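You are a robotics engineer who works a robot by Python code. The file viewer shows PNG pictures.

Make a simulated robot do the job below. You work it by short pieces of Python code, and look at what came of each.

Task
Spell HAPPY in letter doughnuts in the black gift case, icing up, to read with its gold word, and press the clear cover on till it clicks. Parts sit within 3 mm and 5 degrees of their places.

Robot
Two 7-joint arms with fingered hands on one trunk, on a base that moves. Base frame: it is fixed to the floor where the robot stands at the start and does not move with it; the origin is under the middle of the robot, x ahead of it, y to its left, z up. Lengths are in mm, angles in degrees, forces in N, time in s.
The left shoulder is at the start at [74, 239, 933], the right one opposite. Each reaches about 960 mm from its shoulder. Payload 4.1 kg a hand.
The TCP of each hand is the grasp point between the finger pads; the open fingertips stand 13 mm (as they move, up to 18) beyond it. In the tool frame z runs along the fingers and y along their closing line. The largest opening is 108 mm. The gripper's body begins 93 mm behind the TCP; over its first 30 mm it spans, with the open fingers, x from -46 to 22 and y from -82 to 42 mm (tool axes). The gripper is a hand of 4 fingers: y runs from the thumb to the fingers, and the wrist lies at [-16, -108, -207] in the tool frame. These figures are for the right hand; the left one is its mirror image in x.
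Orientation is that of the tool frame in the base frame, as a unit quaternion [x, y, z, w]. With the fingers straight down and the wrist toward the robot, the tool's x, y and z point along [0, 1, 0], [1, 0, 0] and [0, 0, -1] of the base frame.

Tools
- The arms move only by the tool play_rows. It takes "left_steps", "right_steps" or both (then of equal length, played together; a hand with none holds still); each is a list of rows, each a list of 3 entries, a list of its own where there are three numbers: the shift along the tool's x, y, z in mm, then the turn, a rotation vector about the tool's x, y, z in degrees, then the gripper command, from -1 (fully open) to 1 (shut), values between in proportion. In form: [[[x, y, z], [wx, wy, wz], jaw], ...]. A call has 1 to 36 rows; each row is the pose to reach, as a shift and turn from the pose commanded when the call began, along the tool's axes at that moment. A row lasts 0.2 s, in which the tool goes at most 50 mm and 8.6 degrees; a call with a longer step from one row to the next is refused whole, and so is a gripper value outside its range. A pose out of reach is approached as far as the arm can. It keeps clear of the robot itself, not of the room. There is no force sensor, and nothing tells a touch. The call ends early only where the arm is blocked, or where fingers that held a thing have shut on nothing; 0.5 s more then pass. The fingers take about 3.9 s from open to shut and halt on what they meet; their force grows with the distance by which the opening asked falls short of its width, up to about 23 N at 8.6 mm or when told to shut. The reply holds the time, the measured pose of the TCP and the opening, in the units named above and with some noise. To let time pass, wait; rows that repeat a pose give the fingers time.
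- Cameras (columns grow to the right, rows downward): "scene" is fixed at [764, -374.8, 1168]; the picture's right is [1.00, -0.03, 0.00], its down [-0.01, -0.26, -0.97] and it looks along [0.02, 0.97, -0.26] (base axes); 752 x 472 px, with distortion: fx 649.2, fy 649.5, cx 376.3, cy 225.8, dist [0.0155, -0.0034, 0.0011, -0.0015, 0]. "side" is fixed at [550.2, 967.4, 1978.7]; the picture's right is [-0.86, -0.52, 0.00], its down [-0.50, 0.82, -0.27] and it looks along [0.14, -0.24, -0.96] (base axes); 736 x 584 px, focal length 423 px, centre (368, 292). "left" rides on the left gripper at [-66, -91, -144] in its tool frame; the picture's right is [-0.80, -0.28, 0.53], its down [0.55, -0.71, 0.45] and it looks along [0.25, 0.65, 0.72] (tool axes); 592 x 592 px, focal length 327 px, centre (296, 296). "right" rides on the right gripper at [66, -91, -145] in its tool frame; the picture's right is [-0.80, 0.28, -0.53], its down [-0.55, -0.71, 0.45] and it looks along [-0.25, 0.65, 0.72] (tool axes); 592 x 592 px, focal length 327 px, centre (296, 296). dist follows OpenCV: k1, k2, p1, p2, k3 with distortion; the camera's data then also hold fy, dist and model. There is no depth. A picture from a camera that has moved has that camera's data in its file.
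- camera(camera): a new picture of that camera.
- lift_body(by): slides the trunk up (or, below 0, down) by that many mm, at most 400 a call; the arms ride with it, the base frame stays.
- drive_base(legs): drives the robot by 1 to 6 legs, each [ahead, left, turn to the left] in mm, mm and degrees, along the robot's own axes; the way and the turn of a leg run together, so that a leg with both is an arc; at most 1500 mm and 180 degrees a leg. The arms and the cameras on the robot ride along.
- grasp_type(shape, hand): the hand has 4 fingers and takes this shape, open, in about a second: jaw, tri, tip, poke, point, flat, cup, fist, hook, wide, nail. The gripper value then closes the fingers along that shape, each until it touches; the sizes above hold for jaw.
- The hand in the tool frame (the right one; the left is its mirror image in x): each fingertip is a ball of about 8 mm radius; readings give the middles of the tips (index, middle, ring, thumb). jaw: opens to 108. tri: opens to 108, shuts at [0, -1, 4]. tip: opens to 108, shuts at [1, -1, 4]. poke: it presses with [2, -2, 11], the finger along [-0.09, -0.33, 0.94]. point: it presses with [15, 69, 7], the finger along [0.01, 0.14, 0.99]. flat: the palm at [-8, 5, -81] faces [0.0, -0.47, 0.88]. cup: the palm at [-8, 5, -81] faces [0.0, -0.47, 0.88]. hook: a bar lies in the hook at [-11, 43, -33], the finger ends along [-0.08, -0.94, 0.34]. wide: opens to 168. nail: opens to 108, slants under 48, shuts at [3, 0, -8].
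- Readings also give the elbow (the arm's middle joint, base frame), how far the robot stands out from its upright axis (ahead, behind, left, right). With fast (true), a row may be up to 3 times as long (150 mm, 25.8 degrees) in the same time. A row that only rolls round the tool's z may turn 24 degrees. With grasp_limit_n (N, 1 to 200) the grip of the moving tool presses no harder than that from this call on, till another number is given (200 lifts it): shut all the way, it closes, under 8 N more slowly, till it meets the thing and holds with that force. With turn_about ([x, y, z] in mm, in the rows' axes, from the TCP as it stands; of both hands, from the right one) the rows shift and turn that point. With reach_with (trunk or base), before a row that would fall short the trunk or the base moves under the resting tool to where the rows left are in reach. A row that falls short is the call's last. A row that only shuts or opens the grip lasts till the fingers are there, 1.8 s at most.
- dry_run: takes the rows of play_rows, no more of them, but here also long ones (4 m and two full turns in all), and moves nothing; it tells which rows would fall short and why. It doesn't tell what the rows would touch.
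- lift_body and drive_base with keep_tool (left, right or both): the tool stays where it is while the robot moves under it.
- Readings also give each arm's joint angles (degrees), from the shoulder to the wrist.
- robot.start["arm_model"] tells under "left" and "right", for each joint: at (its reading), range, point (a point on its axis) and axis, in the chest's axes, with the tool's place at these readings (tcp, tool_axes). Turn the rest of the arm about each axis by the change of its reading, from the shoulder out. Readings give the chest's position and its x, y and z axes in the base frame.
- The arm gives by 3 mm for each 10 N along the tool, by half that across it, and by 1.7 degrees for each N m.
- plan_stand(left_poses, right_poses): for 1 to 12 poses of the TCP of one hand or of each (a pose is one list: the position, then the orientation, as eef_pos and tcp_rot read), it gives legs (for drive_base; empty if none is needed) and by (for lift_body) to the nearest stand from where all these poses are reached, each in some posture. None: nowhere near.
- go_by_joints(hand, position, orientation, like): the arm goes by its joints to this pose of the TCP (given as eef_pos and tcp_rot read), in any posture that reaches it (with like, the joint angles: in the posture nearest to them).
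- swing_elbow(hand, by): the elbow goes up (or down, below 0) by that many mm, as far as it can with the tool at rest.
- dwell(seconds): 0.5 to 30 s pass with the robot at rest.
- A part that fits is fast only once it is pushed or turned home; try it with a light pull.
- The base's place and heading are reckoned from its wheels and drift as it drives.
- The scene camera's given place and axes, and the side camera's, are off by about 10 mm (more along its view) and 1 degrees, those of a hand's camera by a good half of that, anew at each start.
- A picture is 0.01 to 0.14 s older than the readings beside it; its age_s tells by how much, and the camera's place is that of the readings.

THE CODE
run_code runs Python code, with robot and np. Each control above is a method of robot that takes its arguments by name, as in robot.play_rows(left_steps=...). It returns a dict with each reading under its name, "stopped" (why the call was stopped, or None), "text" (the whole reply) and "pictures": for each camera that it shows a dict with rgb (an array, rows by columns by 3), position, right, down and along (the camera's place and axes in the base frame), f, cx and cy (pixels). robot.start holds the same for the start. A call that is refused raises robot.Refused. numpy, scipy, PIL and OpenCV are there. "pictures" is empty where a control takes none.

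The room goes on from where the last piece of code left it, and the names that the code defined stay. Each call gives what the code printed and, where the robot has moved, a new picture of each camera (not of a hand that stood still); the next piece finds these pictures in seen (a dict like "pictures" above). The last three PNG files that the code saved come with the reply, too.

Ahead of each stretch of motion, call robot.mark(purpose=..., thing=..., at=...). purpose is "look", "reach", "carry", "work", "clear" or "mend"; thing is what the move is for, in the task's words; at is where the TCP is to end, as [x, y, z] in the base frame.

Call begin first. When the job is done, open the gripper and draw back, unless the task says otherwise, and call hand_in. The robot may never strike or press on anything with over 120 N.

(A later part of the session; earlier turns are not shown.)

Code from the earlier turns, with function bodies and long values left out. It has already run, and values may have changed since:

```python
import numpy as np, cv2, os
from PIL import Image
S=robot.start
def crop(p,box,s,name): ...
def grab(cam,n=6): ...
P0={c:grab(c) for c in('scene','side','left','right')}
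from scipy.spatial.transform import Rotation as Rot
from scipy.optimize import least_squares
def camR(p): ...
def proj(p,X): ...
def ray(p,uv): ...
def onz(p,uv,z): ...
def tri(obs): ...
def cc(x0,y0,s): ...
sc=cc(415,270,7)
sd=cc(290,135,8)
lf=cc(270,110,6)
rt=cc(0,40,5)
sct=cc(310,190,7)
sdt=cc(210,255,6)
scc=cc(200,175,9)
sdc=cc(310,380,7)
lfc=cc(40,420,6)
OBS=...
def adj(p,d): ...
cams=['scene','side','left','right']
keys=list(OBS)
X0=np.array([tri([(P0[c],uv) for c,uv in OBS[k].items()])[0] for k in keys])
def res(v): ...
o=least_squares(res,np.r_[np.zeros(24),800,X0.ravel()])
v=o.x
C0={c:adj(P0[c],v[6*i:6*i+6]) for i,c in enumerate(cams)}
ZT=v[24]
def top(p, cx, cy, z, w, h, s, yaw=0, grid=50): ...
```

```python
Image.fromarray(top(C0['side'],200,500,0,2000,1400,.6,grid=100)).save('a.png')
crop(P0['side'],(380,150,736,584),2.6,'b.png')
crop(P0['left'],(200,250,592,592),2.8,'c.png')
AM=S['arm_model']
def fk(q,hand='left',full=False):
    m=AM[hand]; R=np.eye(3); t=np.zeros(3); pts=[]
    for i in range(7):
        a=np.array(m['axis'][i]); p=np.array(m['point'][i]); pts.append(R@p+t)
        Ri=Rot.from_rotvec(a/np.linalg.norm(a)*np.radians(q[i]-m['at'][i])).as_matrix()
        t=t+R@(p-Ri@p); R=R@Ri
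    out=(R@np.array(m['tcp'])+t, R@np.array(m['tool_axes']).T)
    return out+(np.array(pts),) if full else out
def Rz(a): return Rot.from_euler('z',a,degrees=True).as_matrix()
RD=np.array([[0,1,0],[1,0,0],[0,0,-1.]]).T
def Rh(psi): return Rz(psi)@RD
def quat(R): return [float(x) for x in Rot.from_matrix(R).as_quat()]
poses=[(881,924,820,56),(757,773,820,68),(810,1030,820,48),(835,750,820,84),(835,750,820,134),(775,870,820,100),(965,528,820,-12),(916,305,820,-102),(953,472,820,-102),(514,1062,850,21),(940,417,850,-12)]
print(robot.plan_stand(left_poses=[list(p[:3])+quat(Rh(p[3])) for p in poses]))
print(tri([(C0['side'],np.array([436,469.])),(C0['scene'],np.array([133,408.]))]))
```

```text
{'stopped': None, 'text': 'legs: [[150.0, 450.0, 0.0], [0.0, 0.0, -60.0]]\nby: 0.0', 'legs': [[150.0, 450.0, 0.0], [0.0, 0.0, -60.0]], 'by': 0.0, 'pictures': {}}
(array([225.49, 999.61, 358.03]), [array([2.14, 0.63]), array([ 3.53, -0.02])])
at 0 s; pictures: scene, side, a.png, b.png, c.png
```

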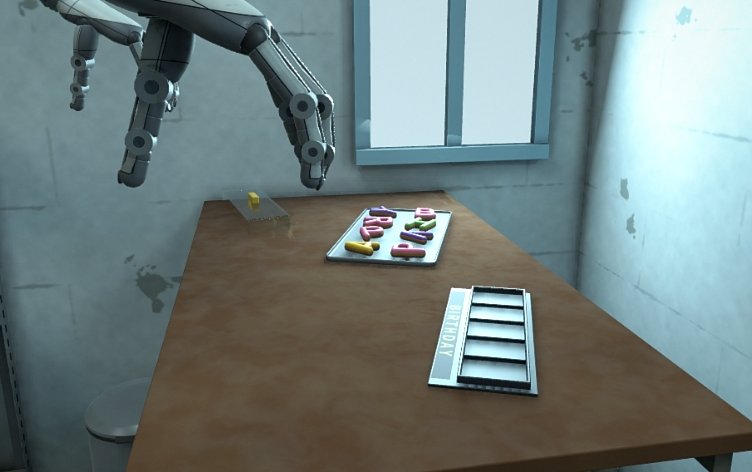

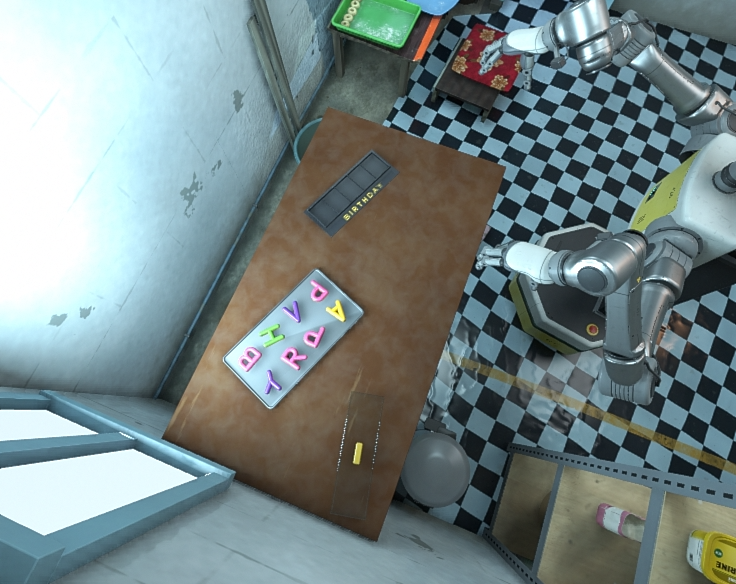

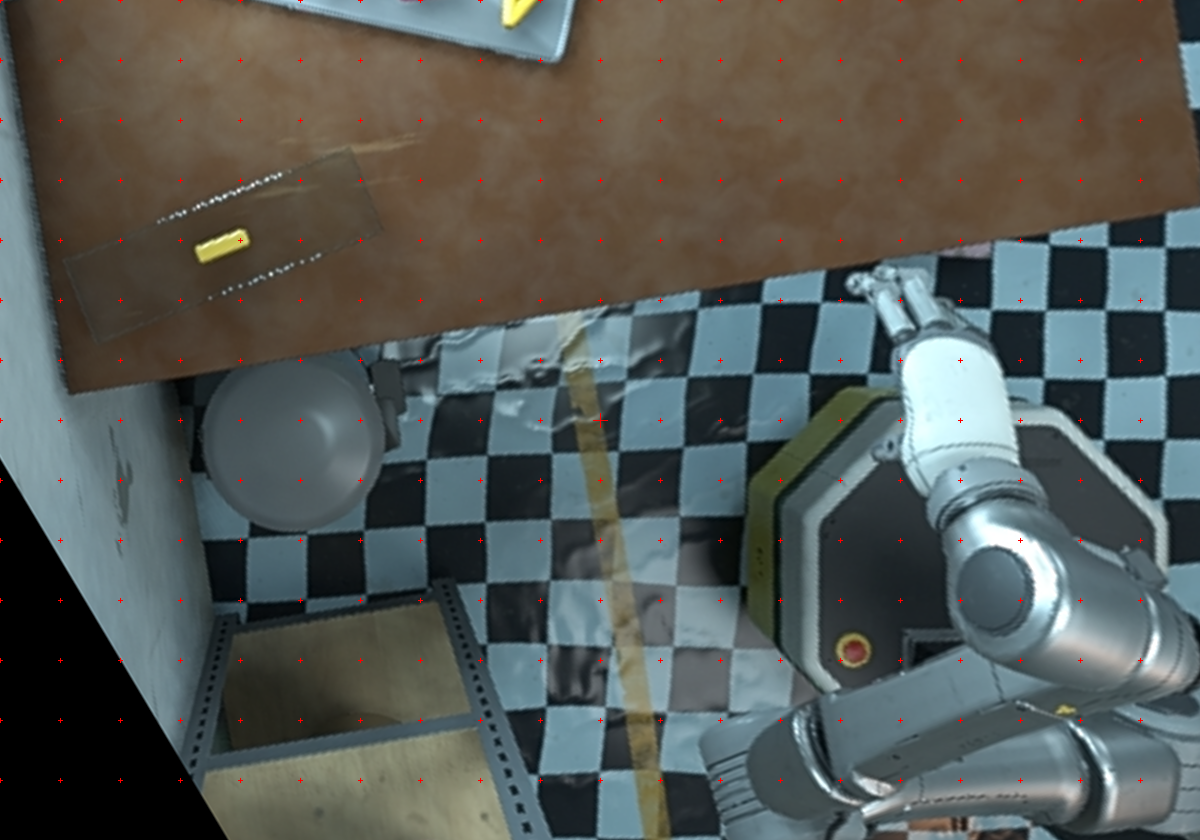

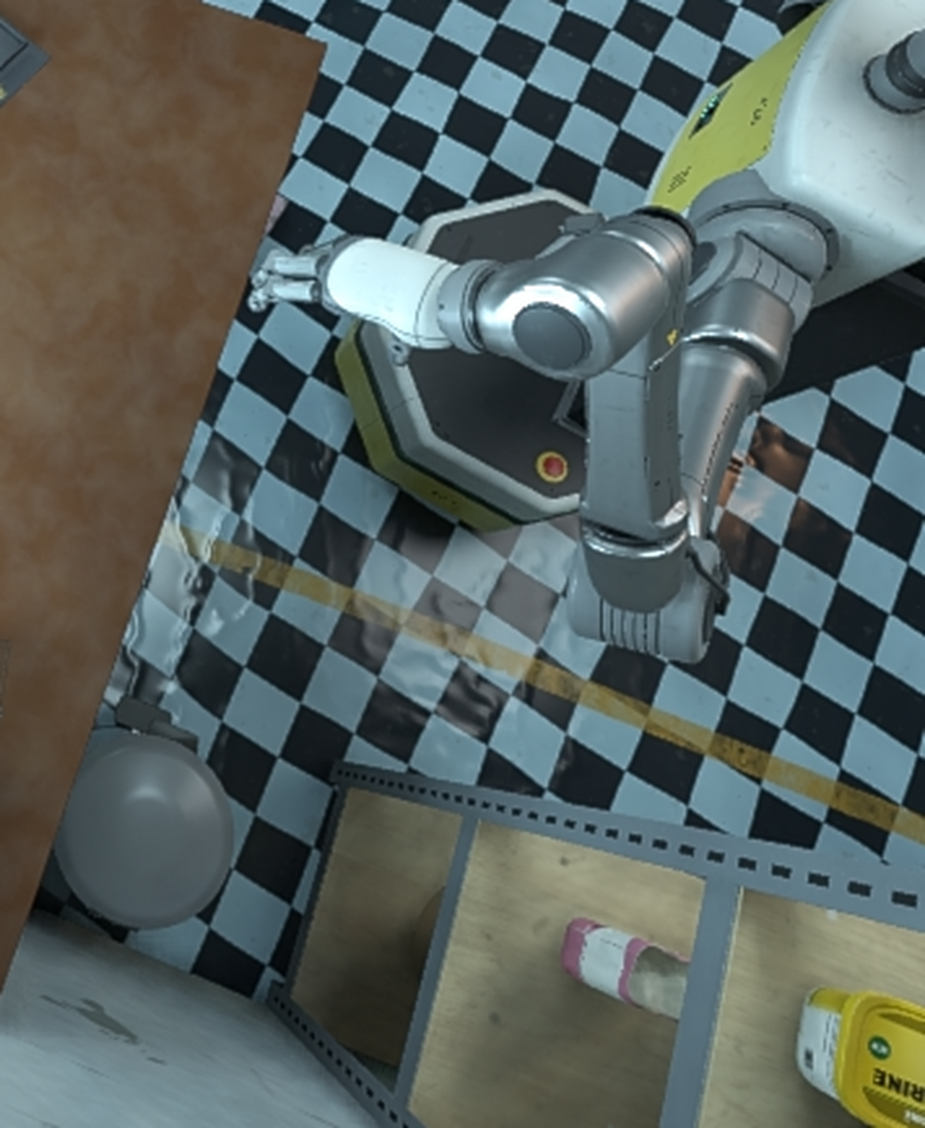

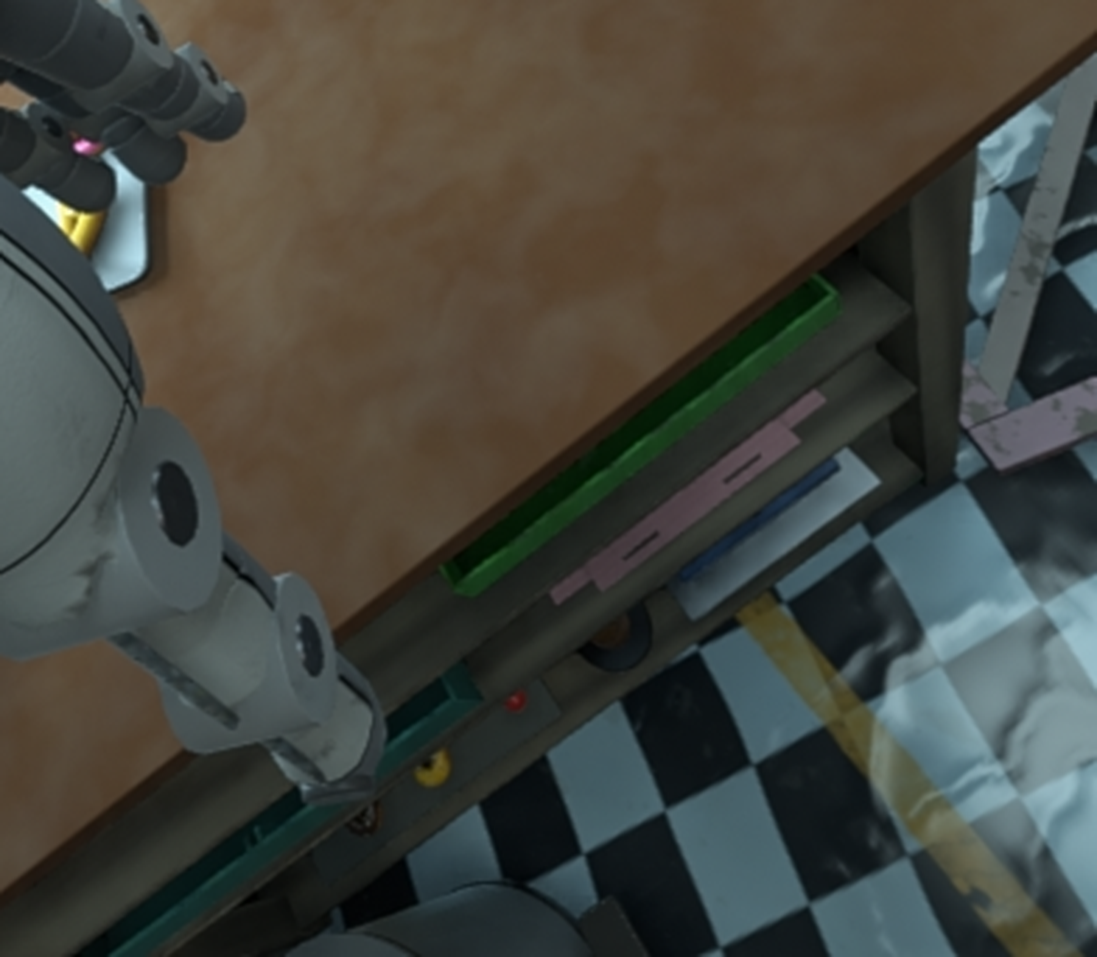

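```python
RNG=np.array(AM['left']['range'])
_ax=np.array(AM['left']['axis']);_ax/=np.linalg.norm(_ax,axis=1)[:,None];_pt=np.array(AM['left']['point']);_at=np.array(AM['left']['at'])
_K=np.array([[[0,-a[2],a[1]],[a[2],0,-a[0]],[-a[1],a[0],0]] for a in _ax]);_K2=_K@_K
_tcp=np.array(AM['left']['tcp']);_TA=np.array(AM['left']['tool_axes']).T
def fkj(q):
    R=np.eye(3);t=np.zeros(3);P=[];A=[];th=np.radians(q-_at)
    for i in range(7):
        P.append(R@_pt[i]+t);A.append(R@_ax[i])
        Ri=np.eye(3)+np.sin(th[i])*_K[i]+(1-np.cos(th[i]))*_K2[i]
        t=t+R@(_pt[i]-Ri@_pt[i]);R=R@Ri
    p=R@_tcp+t;P=np.array(P);A=np.array(A)
    J=np.vstack([np.cross(A,p-P).T,A.T*200])*np.pi/180
    return p,R@_TA,J,P
def ik(p,R,q,base,it=40,pull=.15):
    Rb=Rz(base[2]); pc=Rb.T@(np.array(p)-[base[0],base[1],base[3]]); Rc=Rb.T@R; q=np.array(q,float)
    mid=RNG.mean(1);hw=(RNG[:,1]-RNG[:,0])/2
    for i in range(it):
        a,Ra,J,P=fkj(q); e=np.r_[pc-a,cv2.Rodrigues(Rc@Ra.T)[0].ravel()*200]
        Ji=J.T@np.linalg.inv(J@J.T+.05*np.eye(6)); dq=Ji@e
        if i<it-5: dq+=(np.eye(7)-Ji@J)@(-pull*hw*((q-mid)/hw)**3)
        m=np.abs(dq).max(); q=np.clip(q+dq*min(1,15/(m+1e-9)),RNG[:,0],RNG[:,1])
    return q,np.linalg.norm(e),Rb@P[3]+[base[0],base[1],base[3]]
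seq=[(881,924,820,56),(965,528,820,-12),(757,773,820,68),(953,472,820,-102),(835,750,820,134),(940,417,820,-53),(775,870,820,100),(810,1030,820,48),(916,305,820,-102),(514,1062,850,21),(940,417,850,-12)]
def study(base,show=False):
    q=_at.copy(); a=np.r_[Rz(base[2])@[432,539,0]+[base[0],base[1],base[3]+164],base[2]]; mm=[]
    for b in seq:
        b=np.array(b,float)
        for t in np.linspace(0,1,7)[1:]:
            c=a+(b-a)*t; q,e,el=ik(c[:3],Rh(c[3]),q,base,it=20)
        a=b; m=np.minimum(q-RNG[:,0],RNG[:,1]-q).min(); mm.append(m if e<2 else -e)
        if show: print(b,q.round(),round(e,1),el.round())
    return np.round(mm)
for h in(-15,-30,-45,-60):
    for z in(932,1050,1150,1250):
        print(h,z,study((150,430,h,z)))
study((150,430,-40,1150),True)
```

```text
-15 932 [  12. -102.    9. -270.  -82. -174.    6.   32.   26. -123.   37.]
-15 1050 [   3. -159.    6. -307. -109. -245.    2.   20. -365.  -22.   40.]
-15 1150 [35. 51.  2. 30.  6. 42. -5. 49. 38. 18. 43.]
-15 1250 [   39.    57.    21.    -9. -1227. -1126. -1256. -1507. -1143. -1357. -1094.]
-30 932 [  17.   37.    7.   22.  -41.   43.   17.   12.   30. -271.  -22.]
-30 1050 [  26.   38.    7.   29.  -43.   42.   18.   21.   37. -129.   36.]
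-30 1150 [ 30.  43.   8.  34. -47.  47.  13.  33.  41.  21.  40.]
-30 1250 [36. 54. 21. 35. 16. 48. 29. 41. 44. 28. 43.]
-45 932 [  5.  33. -14.  22. -67.  36. -63.  10.  31.   1.  21.]
-45 1050 [ 14.  32.  -9.  29. -35.  35. -13.  20.  39.  10.  27.]
-45 1150 [23. 37.  4. 33. 15.  8. 32. 28. 43. 17. 31.]
-45 1250 [35. 46. 24. 36. 18. 42. 30. 42. 46. 23. 38.]
-60 932 [   4.   22.  -53.   15. -169.   32. -106.   12.   30.  -17.   22.]
-60 1050 [ 14.  29. -24.  23. -35.  31. -58.  21.  37.   3.  23.]
-60 1150 [26. 34. 18. 29. 16.  7. 25. 34. 42. 10. 27.]
-60 1250 [39. 43. 26. 33. 17. 43. 26. 36. 45. 16. 35.]
[881. 924. 820.  56.] [-18.  48.  38.  95.  17. -92.  65.] 0.0 [485. 847. 920.]
[965. 528. 820. -12.] [  5.  74. -17. 105.  40. -61.  59.] 0.0 [ 627.  814. 1039.]
[757. 773. 820.  68.] [ -20.   39.   25.  127.    8. -115.   91.] 32.9 [436. 821. 872.]
[ 953.  472.  820. -102.] [ 25.  65. -11.  77.  98. -81. -62.] 0.0 [ 682.  726. 1022.]
[835. 750. 820. 134.] [ 16.  96. -43. 100.  96. -99. 172.] 43.1 [ 639.  825. 1184.]
[940. 417. 820. -53.] [ 27.  81. -44. 103.  66. -39.  22.] 0.0 [ 677.  773. 1104.]
[775. 870. 820. 100.] [ -19.   47.   31.  110.   17. -115.  112.] 71.8 [472. 840. 906.]
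[ 810. 1030.  820.   48.] [ 10.  35.  83.  88.  -9. -87.   2.] 0.0 [566. 712. 864.]
[ 916.  305.  820. -102.] [ 38.  57. -26.  83.  91. -72. -45.] 0.0 [ 708.  648. 1013.]
[ 514. 1062.  850.   21.] [-47.  14.  87. 118.  59. -84.  -5.] 0.0 [185. 824. 908.]
[940. 417. 850. -12.] [ 23.  71. -31. 110.  38. -73.  70.] 0.0 [ 674.  755. 1043.]
at 0 s; pictures: none, as the robot has not moved
```

```python
seq=[(881,924,820,56),(965,528,820,-12),(835,750,880,84),(940,417,820,-102),(775,870,880,100),(928,361,820,-12),(757,773,880,68),(953,472,820,-102),(810,1030,820,48),(916,305,820,-102),(514,1062,850,21),(940,417,850,-12)]
for y in(380,430):
  for h in(-25,-35):
    for z in(1250,1300,1330):
        print(y,h,z,study((145,y,h,z)))
study((145,410,-30,1300),True)
```

```text
380 -25 1250 [43. 58. 16. 35.  4. 36. 21. 31. 50. 42. 31. 46.]
380 -25 1300 [48. 62. 26. 36. 22. 38. 22. 21. 55. 43. 31. 49.]
380 -25 1330 [   51.    63.    26.    19.    27.    39.    23.   -12. -1502. -1282. -1430. -1220.]
380 -35 1250 [40. 52. 24. 36. 18. 31. 26. 32. 48. 43. 27. 44.]
380 -35 1300 [46. 57. 30. 37. 25. 37. 25. 34. 55. 44. 29. 46.]
380 -35 1330 [51. 60. 30. 38. 28. 39. 25. 35. 58. 45. 30. 49.]
430 -25 1250 [39. 57. 22. 37.  8. 34. 15. 34. 46. 43. 27. 45.]
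430 -25 1300 [43. 60. 21. 34. 23. 37. 17. 20. 51. 34. 28. 48.]
430 -25 1330 [   46.    59.    21.    -4. -1305. -1518.  -798. -1196.  -726. -1304.  -337. -1180.]
430 -35 1250 [35. 52. 27. 37. 17. 31. 20. 35. 43. 45. 27. 42.]
430 -35 1300 [41. 55. 25. 39. 25. 36. 20. 36. 50. 46. 28. 45.]
430 -35 1330 [46. 58. 25. 40. 27. 38. 20. 37. 54. 47. 29. 48.]
[881. 924. 820.  56.] [ -3.  45.  14.  75.  10. -72.  71.] 0.0 [ 469.  817. 1036.]
[965. 528. 820. -12.] [ 17.  43. -18.  82.  25. -57.  38.] 0.0 [ 563.  728. 1039.]
[835. 750. 880.  84.] [ 34.   2.  61.  86. -58. -85.  57.] 0.0 [535. 477. 994.]
[ 940.  417.  820. -102.] [ 41.  39. -20.  50.  83. -77. -78.] 0.0 [ 657.  616. 1105.]
[775. 870. 880. 100.] [ 27.  11.  65.  86. -53. -92.  62.] 0.0 [537. 557. 980.]
[928. 361. 820. -12.] [ 24.  14.  -5.  79.  -0. -68.  29.] 0.0 [529. 552. 976.]
[757. 773. 880.  68.] [ 20.  -3.  55. 107. -43. -87.  37.] 0.0 [454. 504. 947.]
[ 953.  472.  820. -102.] [ 42.  41. -18.  43.  84. -80. -85.] 0.0 [ 663.  625. 1117.]
[ 810. 1030.  820.   48.] [ -9.  38.  37.  74.  12. -63.  42.] 0.0 [ 417.  819. 1015.]
[ 916.  305.  820. -102.] [ 45.  33. -29.  53.  82. -70. -67.] 0.0 [ 659.  566. 1102.]
[ 514. 1062.  850.   21.] [-36.  15.  67. 106.  48. -68. -12.] 0.0 [ 176.  790. 1007.]
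[940. 417. 850. -12.] [ 22.  34. -21.  87.  15. -68.  43.] 0.0 [ 572.  663. 1018.]
at 0 s; pictures: none, as the robot has not moved
```

```python
V=[]  # hand camera views
robot.mark(purpose='reach',thing='letter doughnut H',at=[806,589,1096])
r=robot.drive_base(legs=[[19,429,-35]]); print(r['text'])
```

```text
t: 3.1
left_eef_pos: [810.0, 596.1, 1095.8]
left_tcp_rot: [0.887, 0.463, -0.002, 0.0]
left_grip_width: 107.6
left_shape: jaw
left_fingertips: [[-9.1, 60.6, 4.1], [9.6, 62.4, 3.9], [28.4, 62.0, -0.2], [7.2, -61.0, 1.6]]
left_joint angles: [10.0, 103.9, 42.1, 103.6, 104.0, -100.9, 25.2]
left_elbow: [571.6, 840.4, 1050.6]
right_eef_pos: [735.1, 74.7, 1089.7]
right_tcp_rot: [0.887, 0.462, -0.002, 0.0]
right_grip_width: 107.8
right_shape: jaw
right_fingertips: [[9.1, 60.6, 4.4], [-9.6, 61.5, 3.7], [-27.9, 62.4, -0.4], [-7.2, -61.1, 1.6]]
right_joint angles: [108.4, 22.9, -48.3, 75.5, 65.1, -108.6, 67.2]
right_elbow: [392.5, -22.1, 1097.7]
trunk travel left (down, up): [-440.0, 500.0]
robot x, y, heading: [144.5, 398.5, -35.1]
stands out: [753.0, 289.0, 680.0, 300.0]
chest position: [150.2, 400.5, 932.7]
chest axes: [[0.8193, -0.5733, -0.0034], [0.5733, 0.8194, -0.0029], [0.0044, 0.0004, 1.0]]
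at 3 s; pictures: scene, right, left, side
```

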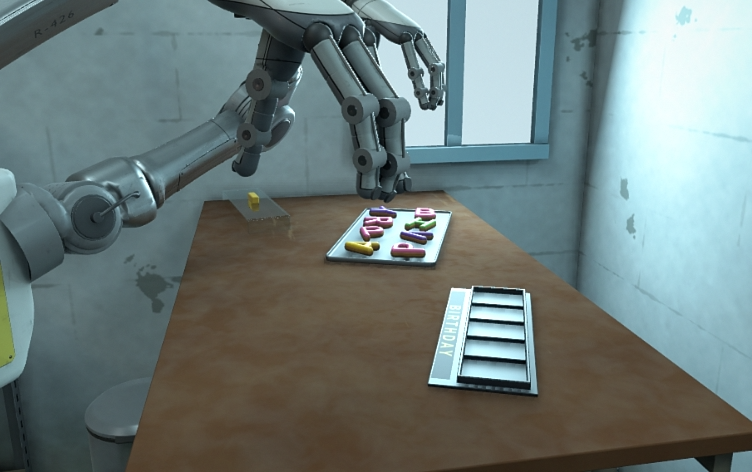

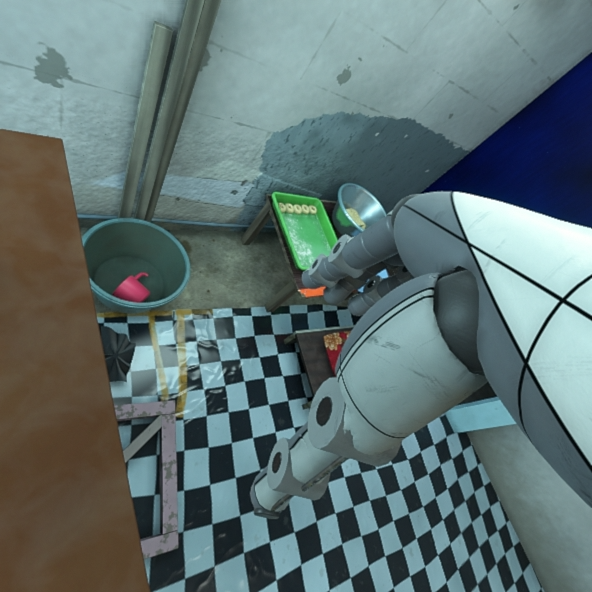

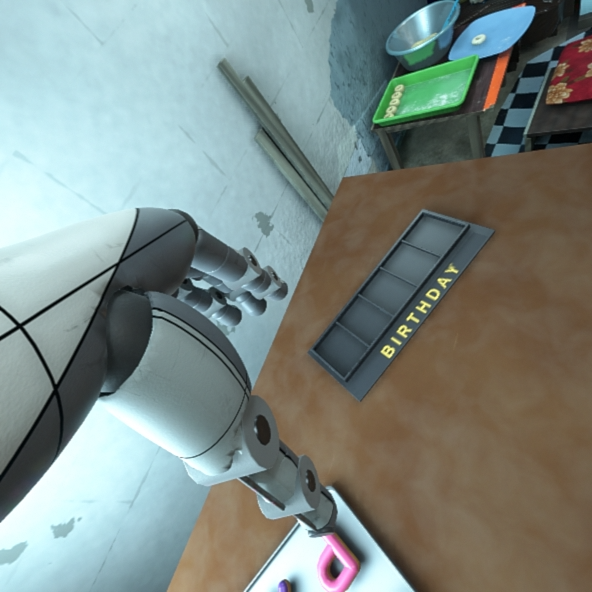

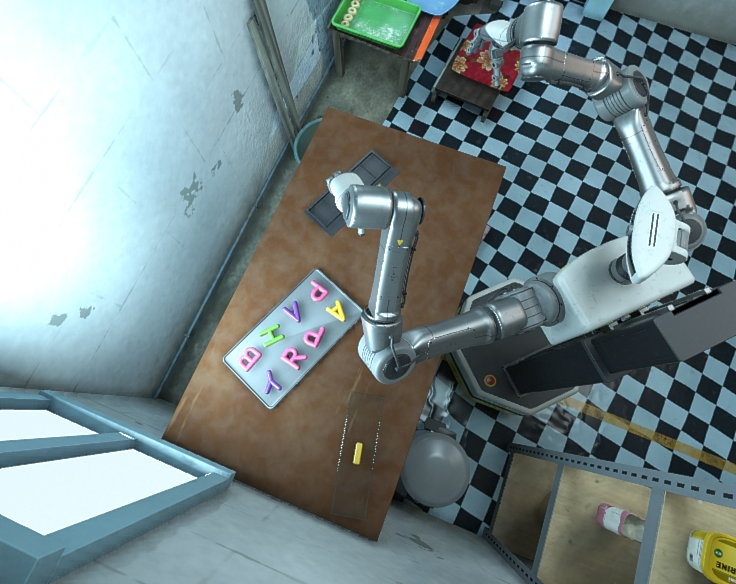

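```python
x=robot.camera(camera='left'); print(x.keys())
for i in range(3): 
    p=robot.camera(camera='left')['pictures']['left']; print(p['position'],p['along']*100)
def view(tag,n=8):
    p=grab('left',n); p['tag']=tag; p['r']={k:v for k,v in r.items() if k not in('pictures','text')}; V.append(p); return p
p=view('after_drive')
robot.mark(purpose='reach',thing='letter doughnut H',at=[810,596,1096])
r=robot.lift_body(by=370,keep_tool='left'); print(r['text'])
crop(p,(295,195,505,410),5,'a.png');crop(p,(270,490,400,592),8,'b.png')
```

```text
dict_keys(['stopped', 'text', 'taken', 'pictures'])
[ 696.2  594.6 1241.8] [ 67.25 -16.89 -72.06]
[ 696.2  594.6 1241.8] [ 67.25 -16.89 -72.06]
[ 696.2  594.6 1241.8] [ 67.25 -16.89 -72.06]
t: 9.1
left_eef_pos: [807.4, 596.6, 1094.9]
left_tcp_rot: [0.887, 0.463, -0.001, 0.0]
left_grip_width: 107.6
left_shape: jaw
left_fingertips: [[-9.1, 60.6, 4.1], [9.6, 62.4, 3.9], [28.4, 62.0, -0.2], [7.2, -61.0, 1.6]]
left_joint angles: [-12.4, 58.8, 32.1, 132.7, 63.5, -88.0, 19.4]
left_elbow: [500.1, 852.5, 1117.7]
right_eef_pos: [735.1, 74.9, 1458.7]
right_tcp_rot: [0.887, 0.462, -0.001, 0.0]
right_grip_width: 107.8
right_shape: jaw
right_fingertips: [[9.1, 60.6, 4.4], [-9.6, 61.5, 3.7], [-27.9, 62.4, -0.4], [-7.2, -61.1, 1.6]]
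right_joint angles: [108.3, 23.0, -48.3, 75.8, 65.2, -108.6, 67.4]
right_elbow: [395.3, -23.8, 1467.1]
trunk travel left (down, up): [-810.0, 130.0]
robot x, y, heading: [144.4, 398.5, -35.1]
stands out: [753.0, 289.0, 657.0, 300.0]
chest position: [149.4, 400.9, 1302.9]
chest axes: [[0.8194, -0.5732, -0.0032], [0.5732, 0.8194, -0.0023], [0.0039, 0.0001, 1.0]]
at 9 s; pictures: scene, right, side, a.png, b.png
```

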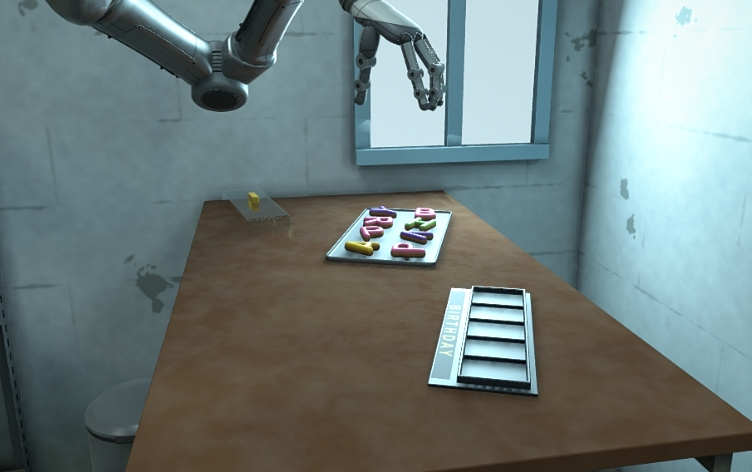

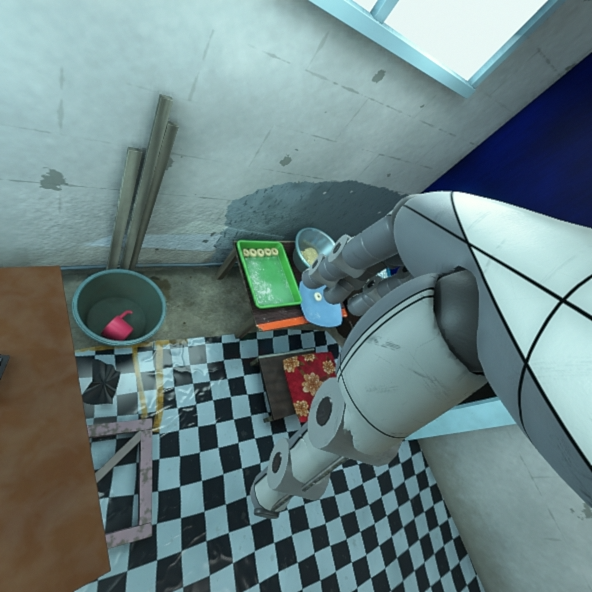

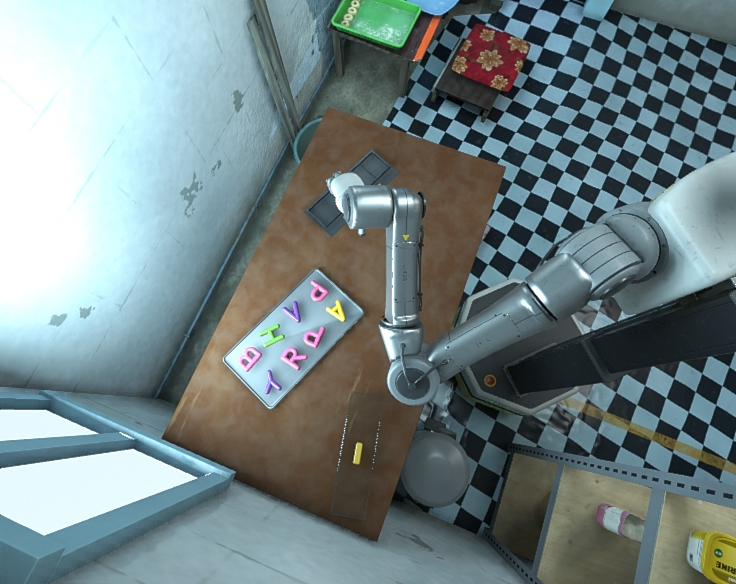

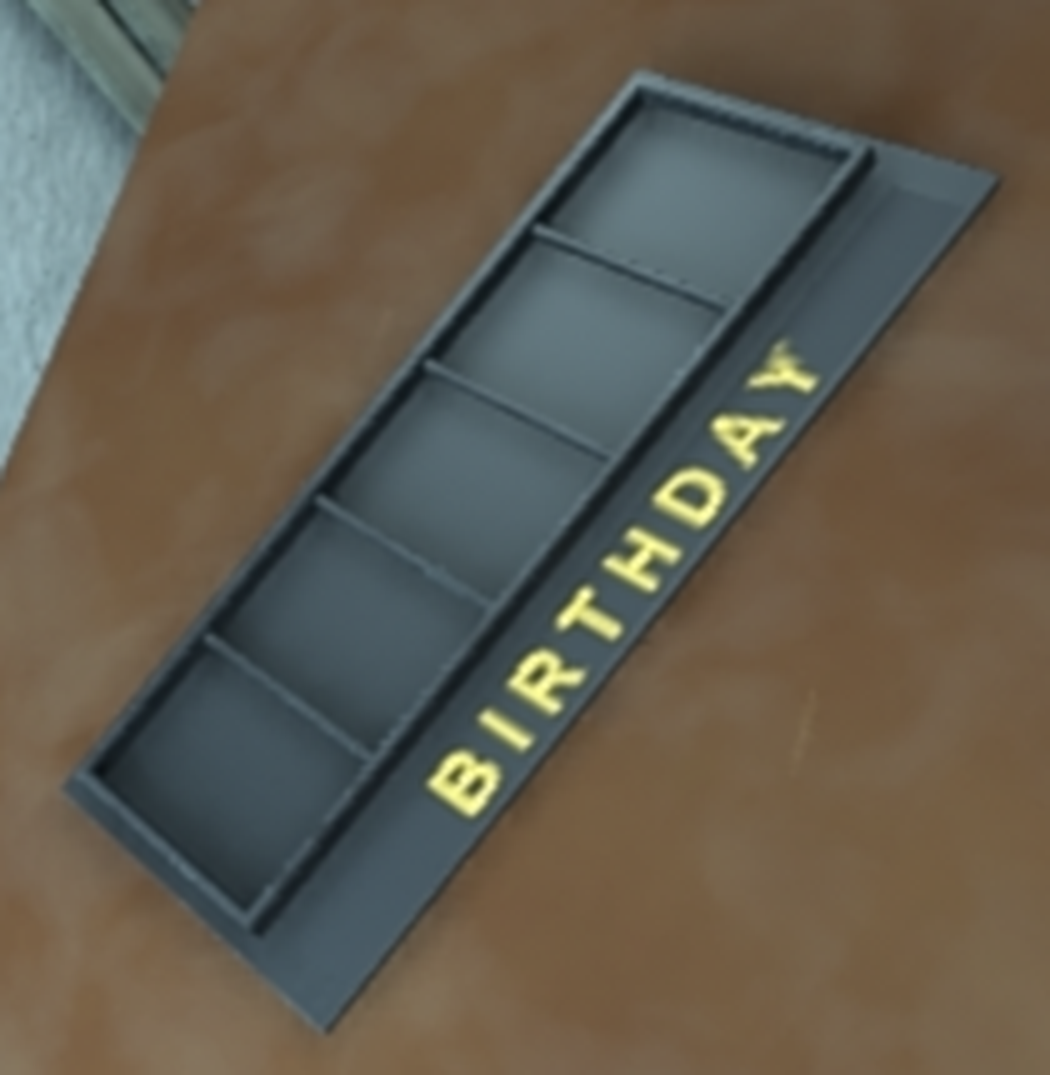

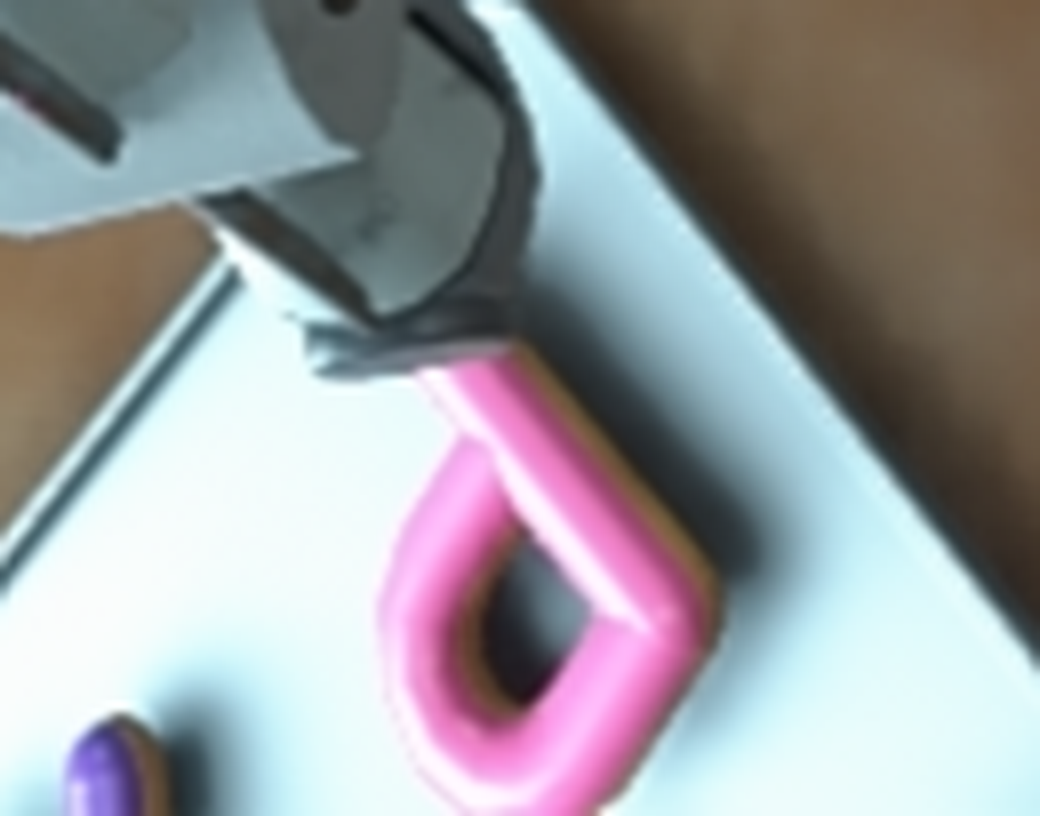

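```python
r=robot.grasp_type(shape='tip',hand='left'); print(r['left_fingertips'],r['left_eef_pos'],r['left_tcp_rot'])
p=view('tip_open')
CMD={'p':np.array(r['left_eef_pos']),'R':Rh(-34.9),'psi':-34.9,'w':108.}
def gj(w): return float(np.clip(1-w/54.,-1,1))
def psi_of(R): return np.degrees(np.arctan2(R[1,1],R[0,1]))
def rows_from(poses):
    return [[[float(x) for x in CMD['R'].T@(p-CMD['p'])],[float(x) for x in Rot.from_matrix(CMD['R'].T@R).as_rotvec(degrees=True)],gj(w)] for p,R,w in poses]
def path(wps,w=None,step=40,astep=7.8,n=None):
    # wps: list of (x,y,z,psi); smooth path through them, eased at both ends
    from scipy.interpolate import PchipInterpolator
    W=np.array([list(CMD['p'])+[CMD['psi']]]+[list(a) for a in wps],float)
    cost=lambda D:np.maximum(np.linalg.norm(D[:,:3],axis=1)/step,np.abs(D[:,3])/astep)
    s=np.r_[0,np.cumsum(cost(np.diff(W,axis=0))+1e-6)]
    F=PchipInterpolator(s,W)(np.linspace(0,s[-1],600)); s2=np.r_[0,np.cumsum(cost(np.diff(F,axis=0))+1e-9)]
    L=s2[-1]
    if n is None: n=int(np.ceil(L+1.7))
    vel=np.minimum(1,np.minimum(np.arange(1,n+1),np.arange(n,0,-1))*.39); t=np.cumsum(vel)/vel.sum()*L
    Q=np.stack([np.interp(t,s2,F[:,k]) for k in range(4)],1)
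    w=CMD['w'] if w is None else w
    return [(q[:3],Rh(q[3]),w) for q in Q],Q[-1,3]
LOG=[]
def play(poses,psi,**kw):
    global r
    r=robot.play_rows(left_steps=rows_from(poses),**kw)
    CMD.update(p=np.array(poses[-1][0]),R=poses[-1][1],psi=psi,w=poses[-1][2])
    Rm=Rot.from_quat(r['left_tcp_rot']).as_matrix()
    e=np.array(r['left_eef_pos'])-CMD['p']; er=Rot.from_matrix(Rm@CMD['R'].T).as_rotvec(degrees=True)
    LOG.append((dict(CMD),e,er))
    print('rows',len(poses),'stopped',r['stopped'],'pos',r['left_eef_pos'],'err',e,er,'w',r['left_grip_width'],'\n tips',r['left_fingertips'],'q',r['left_joint angles'],'chest',r['chest position'])
    if r['stopped'] or 'short' in r['text']: print(r['text'])
    return r
def go(wps,w=None,step=40,astep=7.8,n=None,**kw):
    ps,psi=path(wps,w,step,astep,n); return play(ps,psi,**kw)
def dry(wps):
    ps,psi=path(wps); print(len(ps),robot.dry_run(left_steps=rows_from(ps))['text'])
dry([(850,830,960,25),(881,924,880,56),(881,924,820,56)])
robot.mark(purpose='reach',thing='letter doughnut H',at=[881,924,820])
go([(850,830,960,25)],w=26)
p=view('mid_tray')
crop(p,(150,150,592,592),2.4,'a.png')
```

```text
[[-1.2, 62.1, 3.1], [9.7, -4.0, -49.2], [26.7, -6.0, -54.2], [7.2, -61.0, 1.6]] [808.9, 595.4, 1096.1] [0.887, 0.463, -0.001, 0.0]
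16 every row is in reach
left fingertips at the last pose, as now bent (base frame): [[914.0, 973.0, 818.0], [869.0, 926.0, 872.0], [853.0, 933.0, 881.0], [839.0, 877.0, 819.0]]
rows 10 stopped None pos [849.0, 830.0, 960.0] err [-1.  0.  0.] [ 0.    0.   -0.09] w 25.3 
 tips [[0.1, 20.3, 3.3], [8.9, -4.6, -51.1], [27.0, -8.4, -59.8], [1.6, -21.5, 3.0]] q [-18.4, 43.7, 34.0, 109.9, 24.5, -83.2, 42.8] chest [149.3, 401.2, 1302.9]
at 13 s; pictures: scene, left, side, a.png
```

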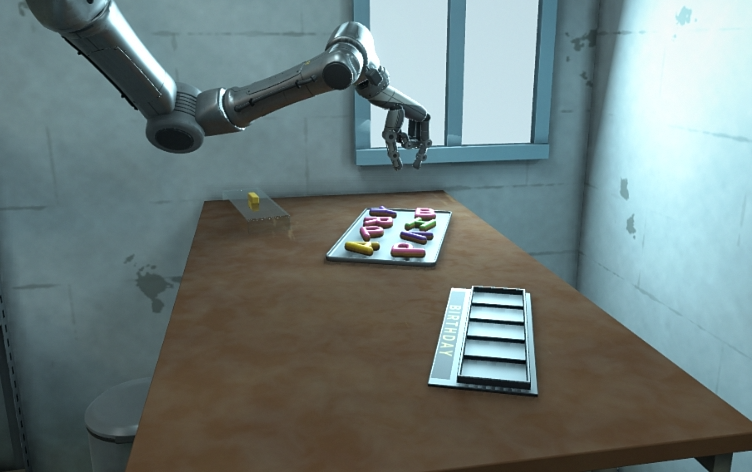

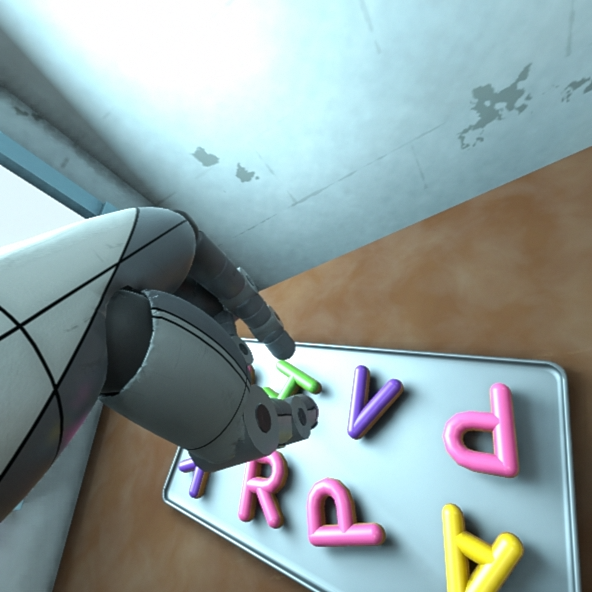

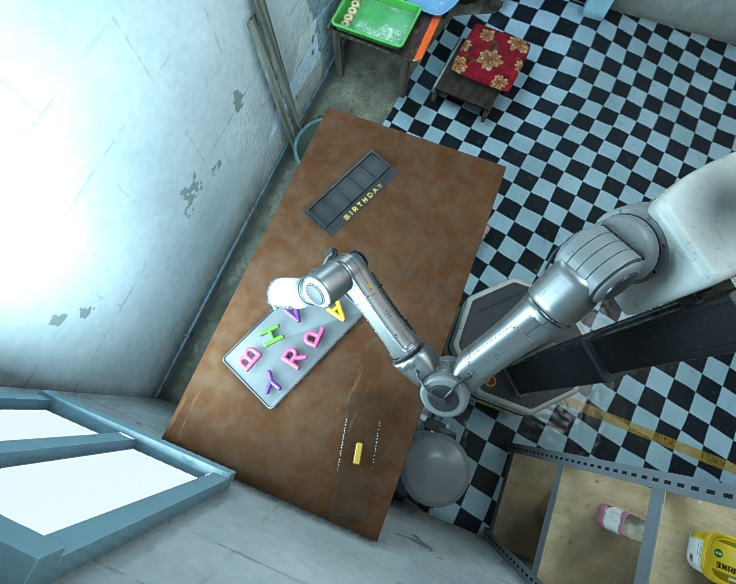

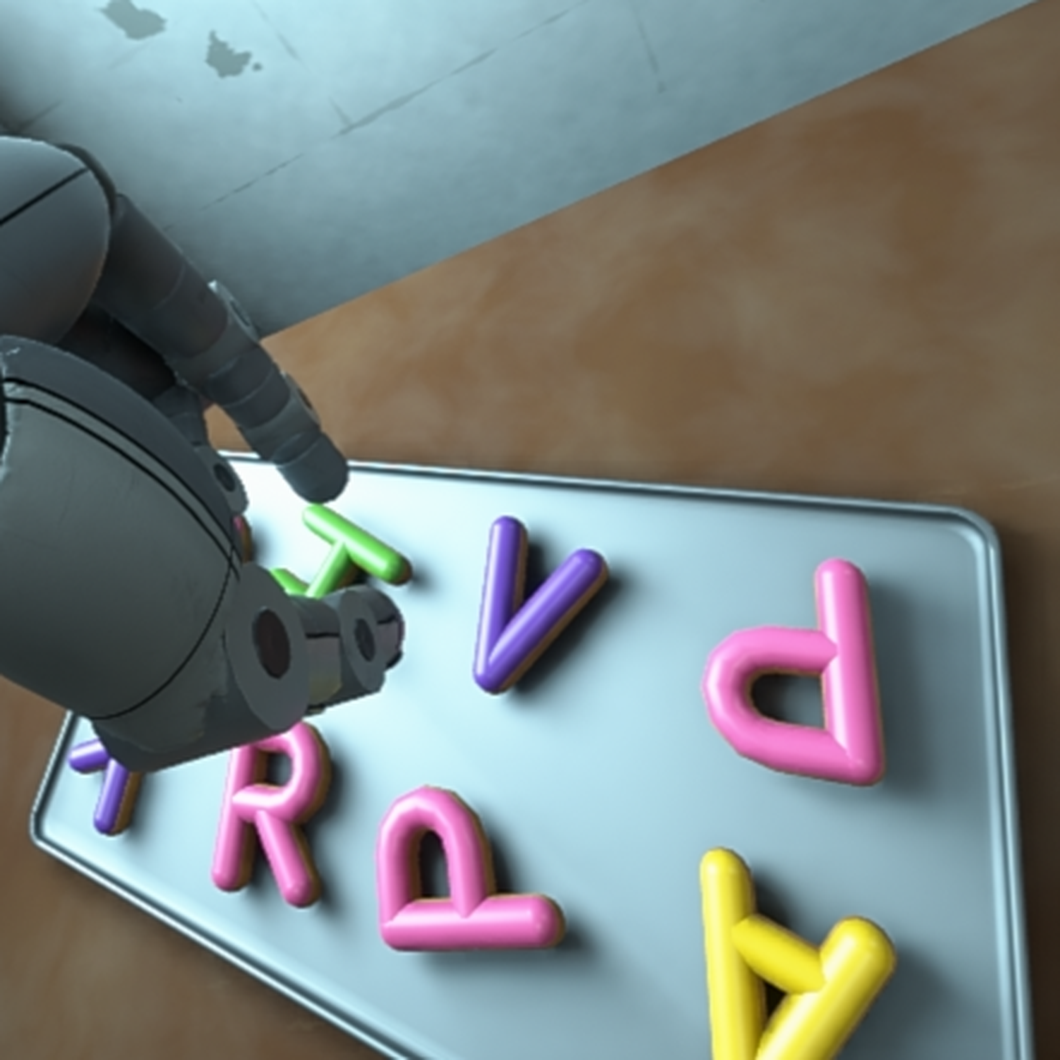

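```python
DL=v[12:18].copy()
q=adj(p,DL)
Image.fromarray(top(q,820,850,ZT+14,300,220,4.5,grid=10)).save('a.png')
crop(p,(235,300,355,460),7,'b.png')
ps=grab('scene'); crop(ps,(365,90,445,180),11,'c.png')
```

```text
at 13 s; pictures: a.png, b.png, c.png
```

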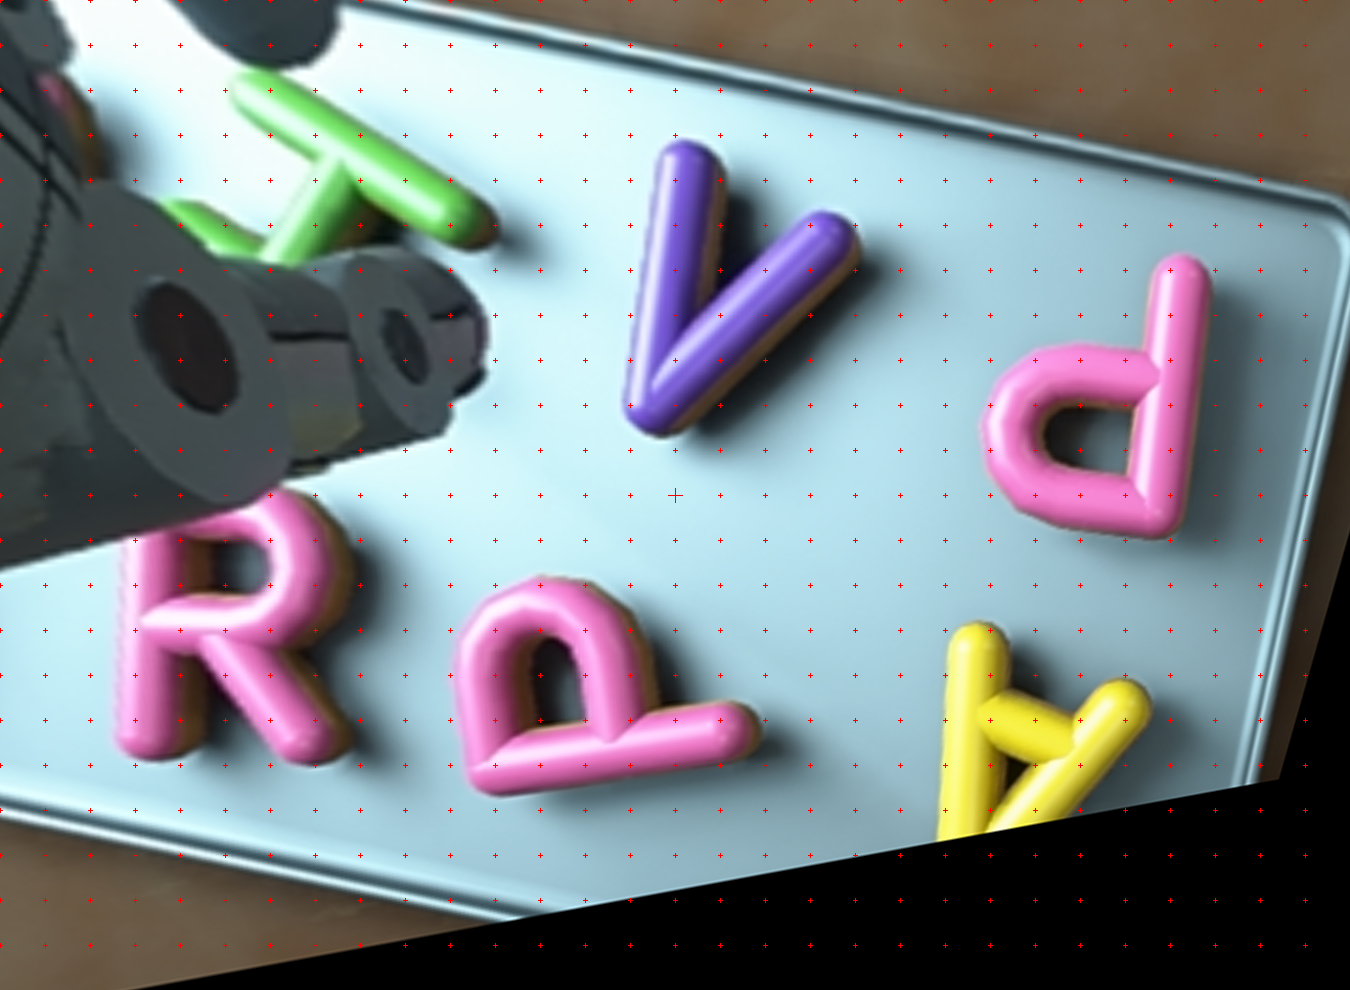

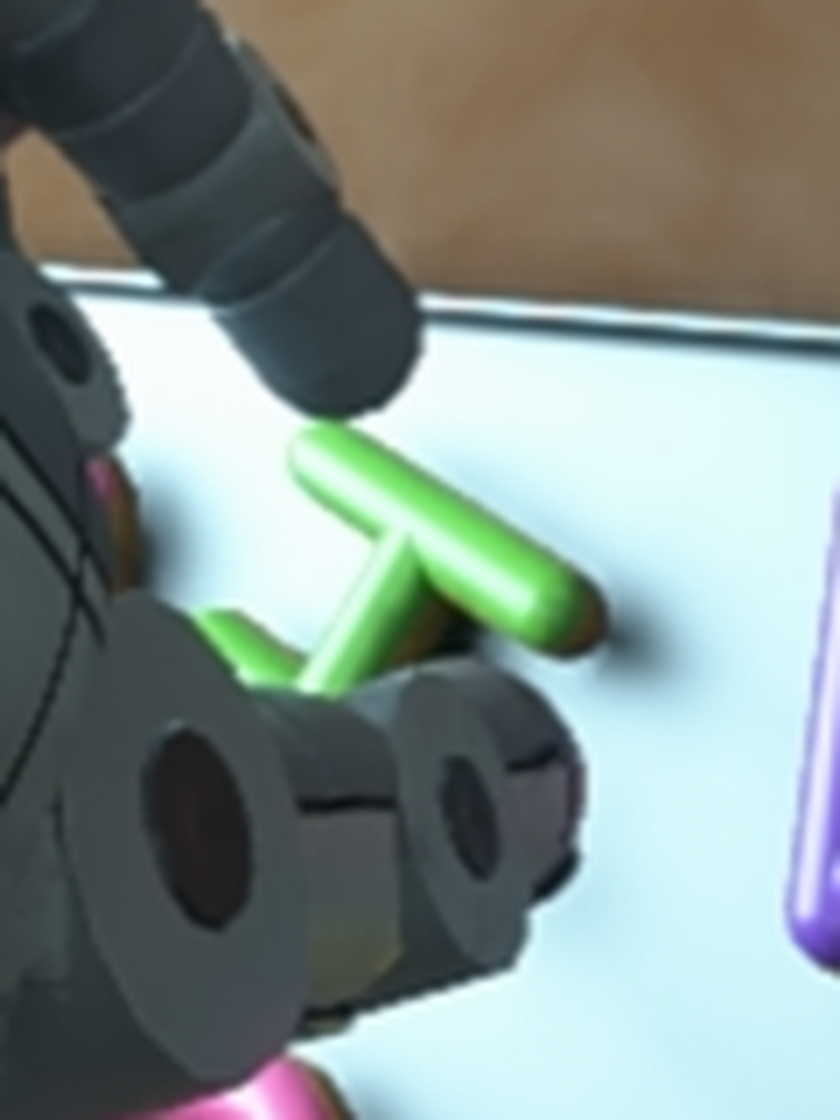

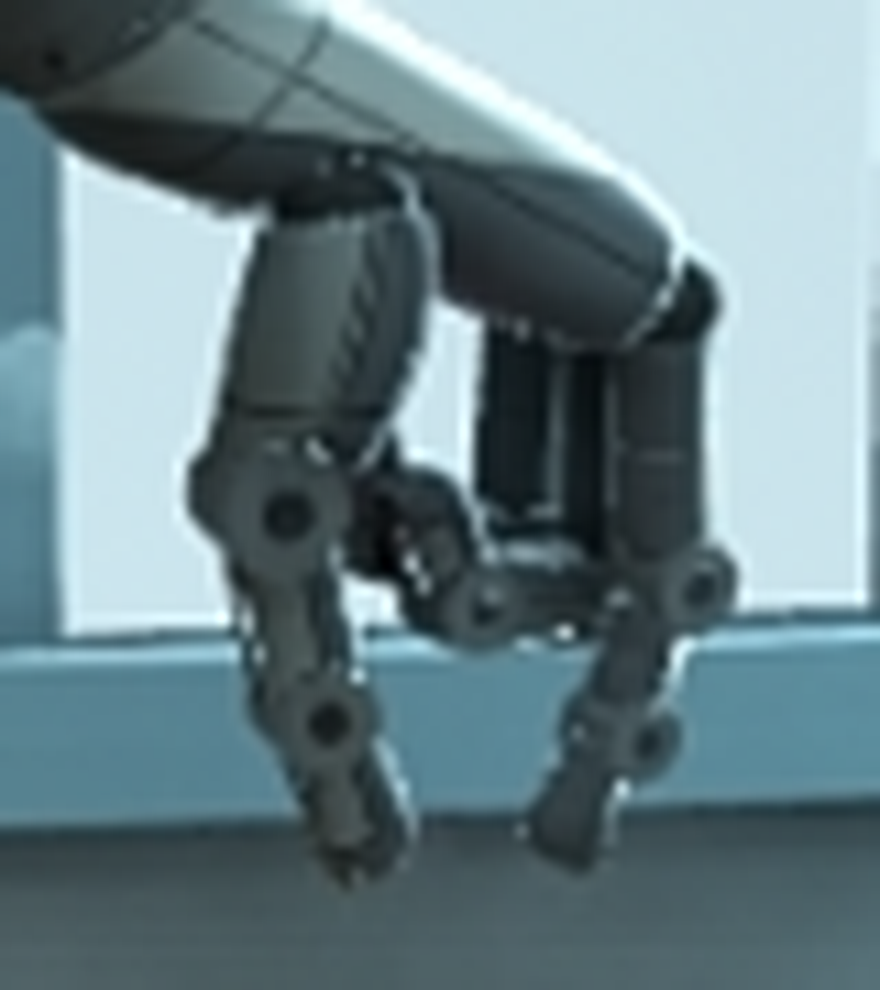

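```python
go([(881,929,868,58)],w=26)
p=view('hover_H')
crop(p,(150,250,592,592),2.8,'a.png')
Image.fromarray(top(adj(p,DL),840,920,ZT+14,300,220,4.5,grid=10)).save('b.png')
```

```text
rows 6 stopped None pos [880.0, 929.3, 869.6] err [-1.   0.3  1.6] [-0.16  0.28 -0.27] w 26.3 
 tips [[0.1, 20.3, 3.3], [9.8, -3.2, -49.7], [27.0, -8.4, -59.8], [1.6, -21.5, 3.0]] q [-7.3, 41.5, 32.4, 81.0, 6.8, -79.1, 61.3] chest [149.6, 401.2, 1302.9]
at 15 s; pictures: scene, left, side, a.png, b.png
```

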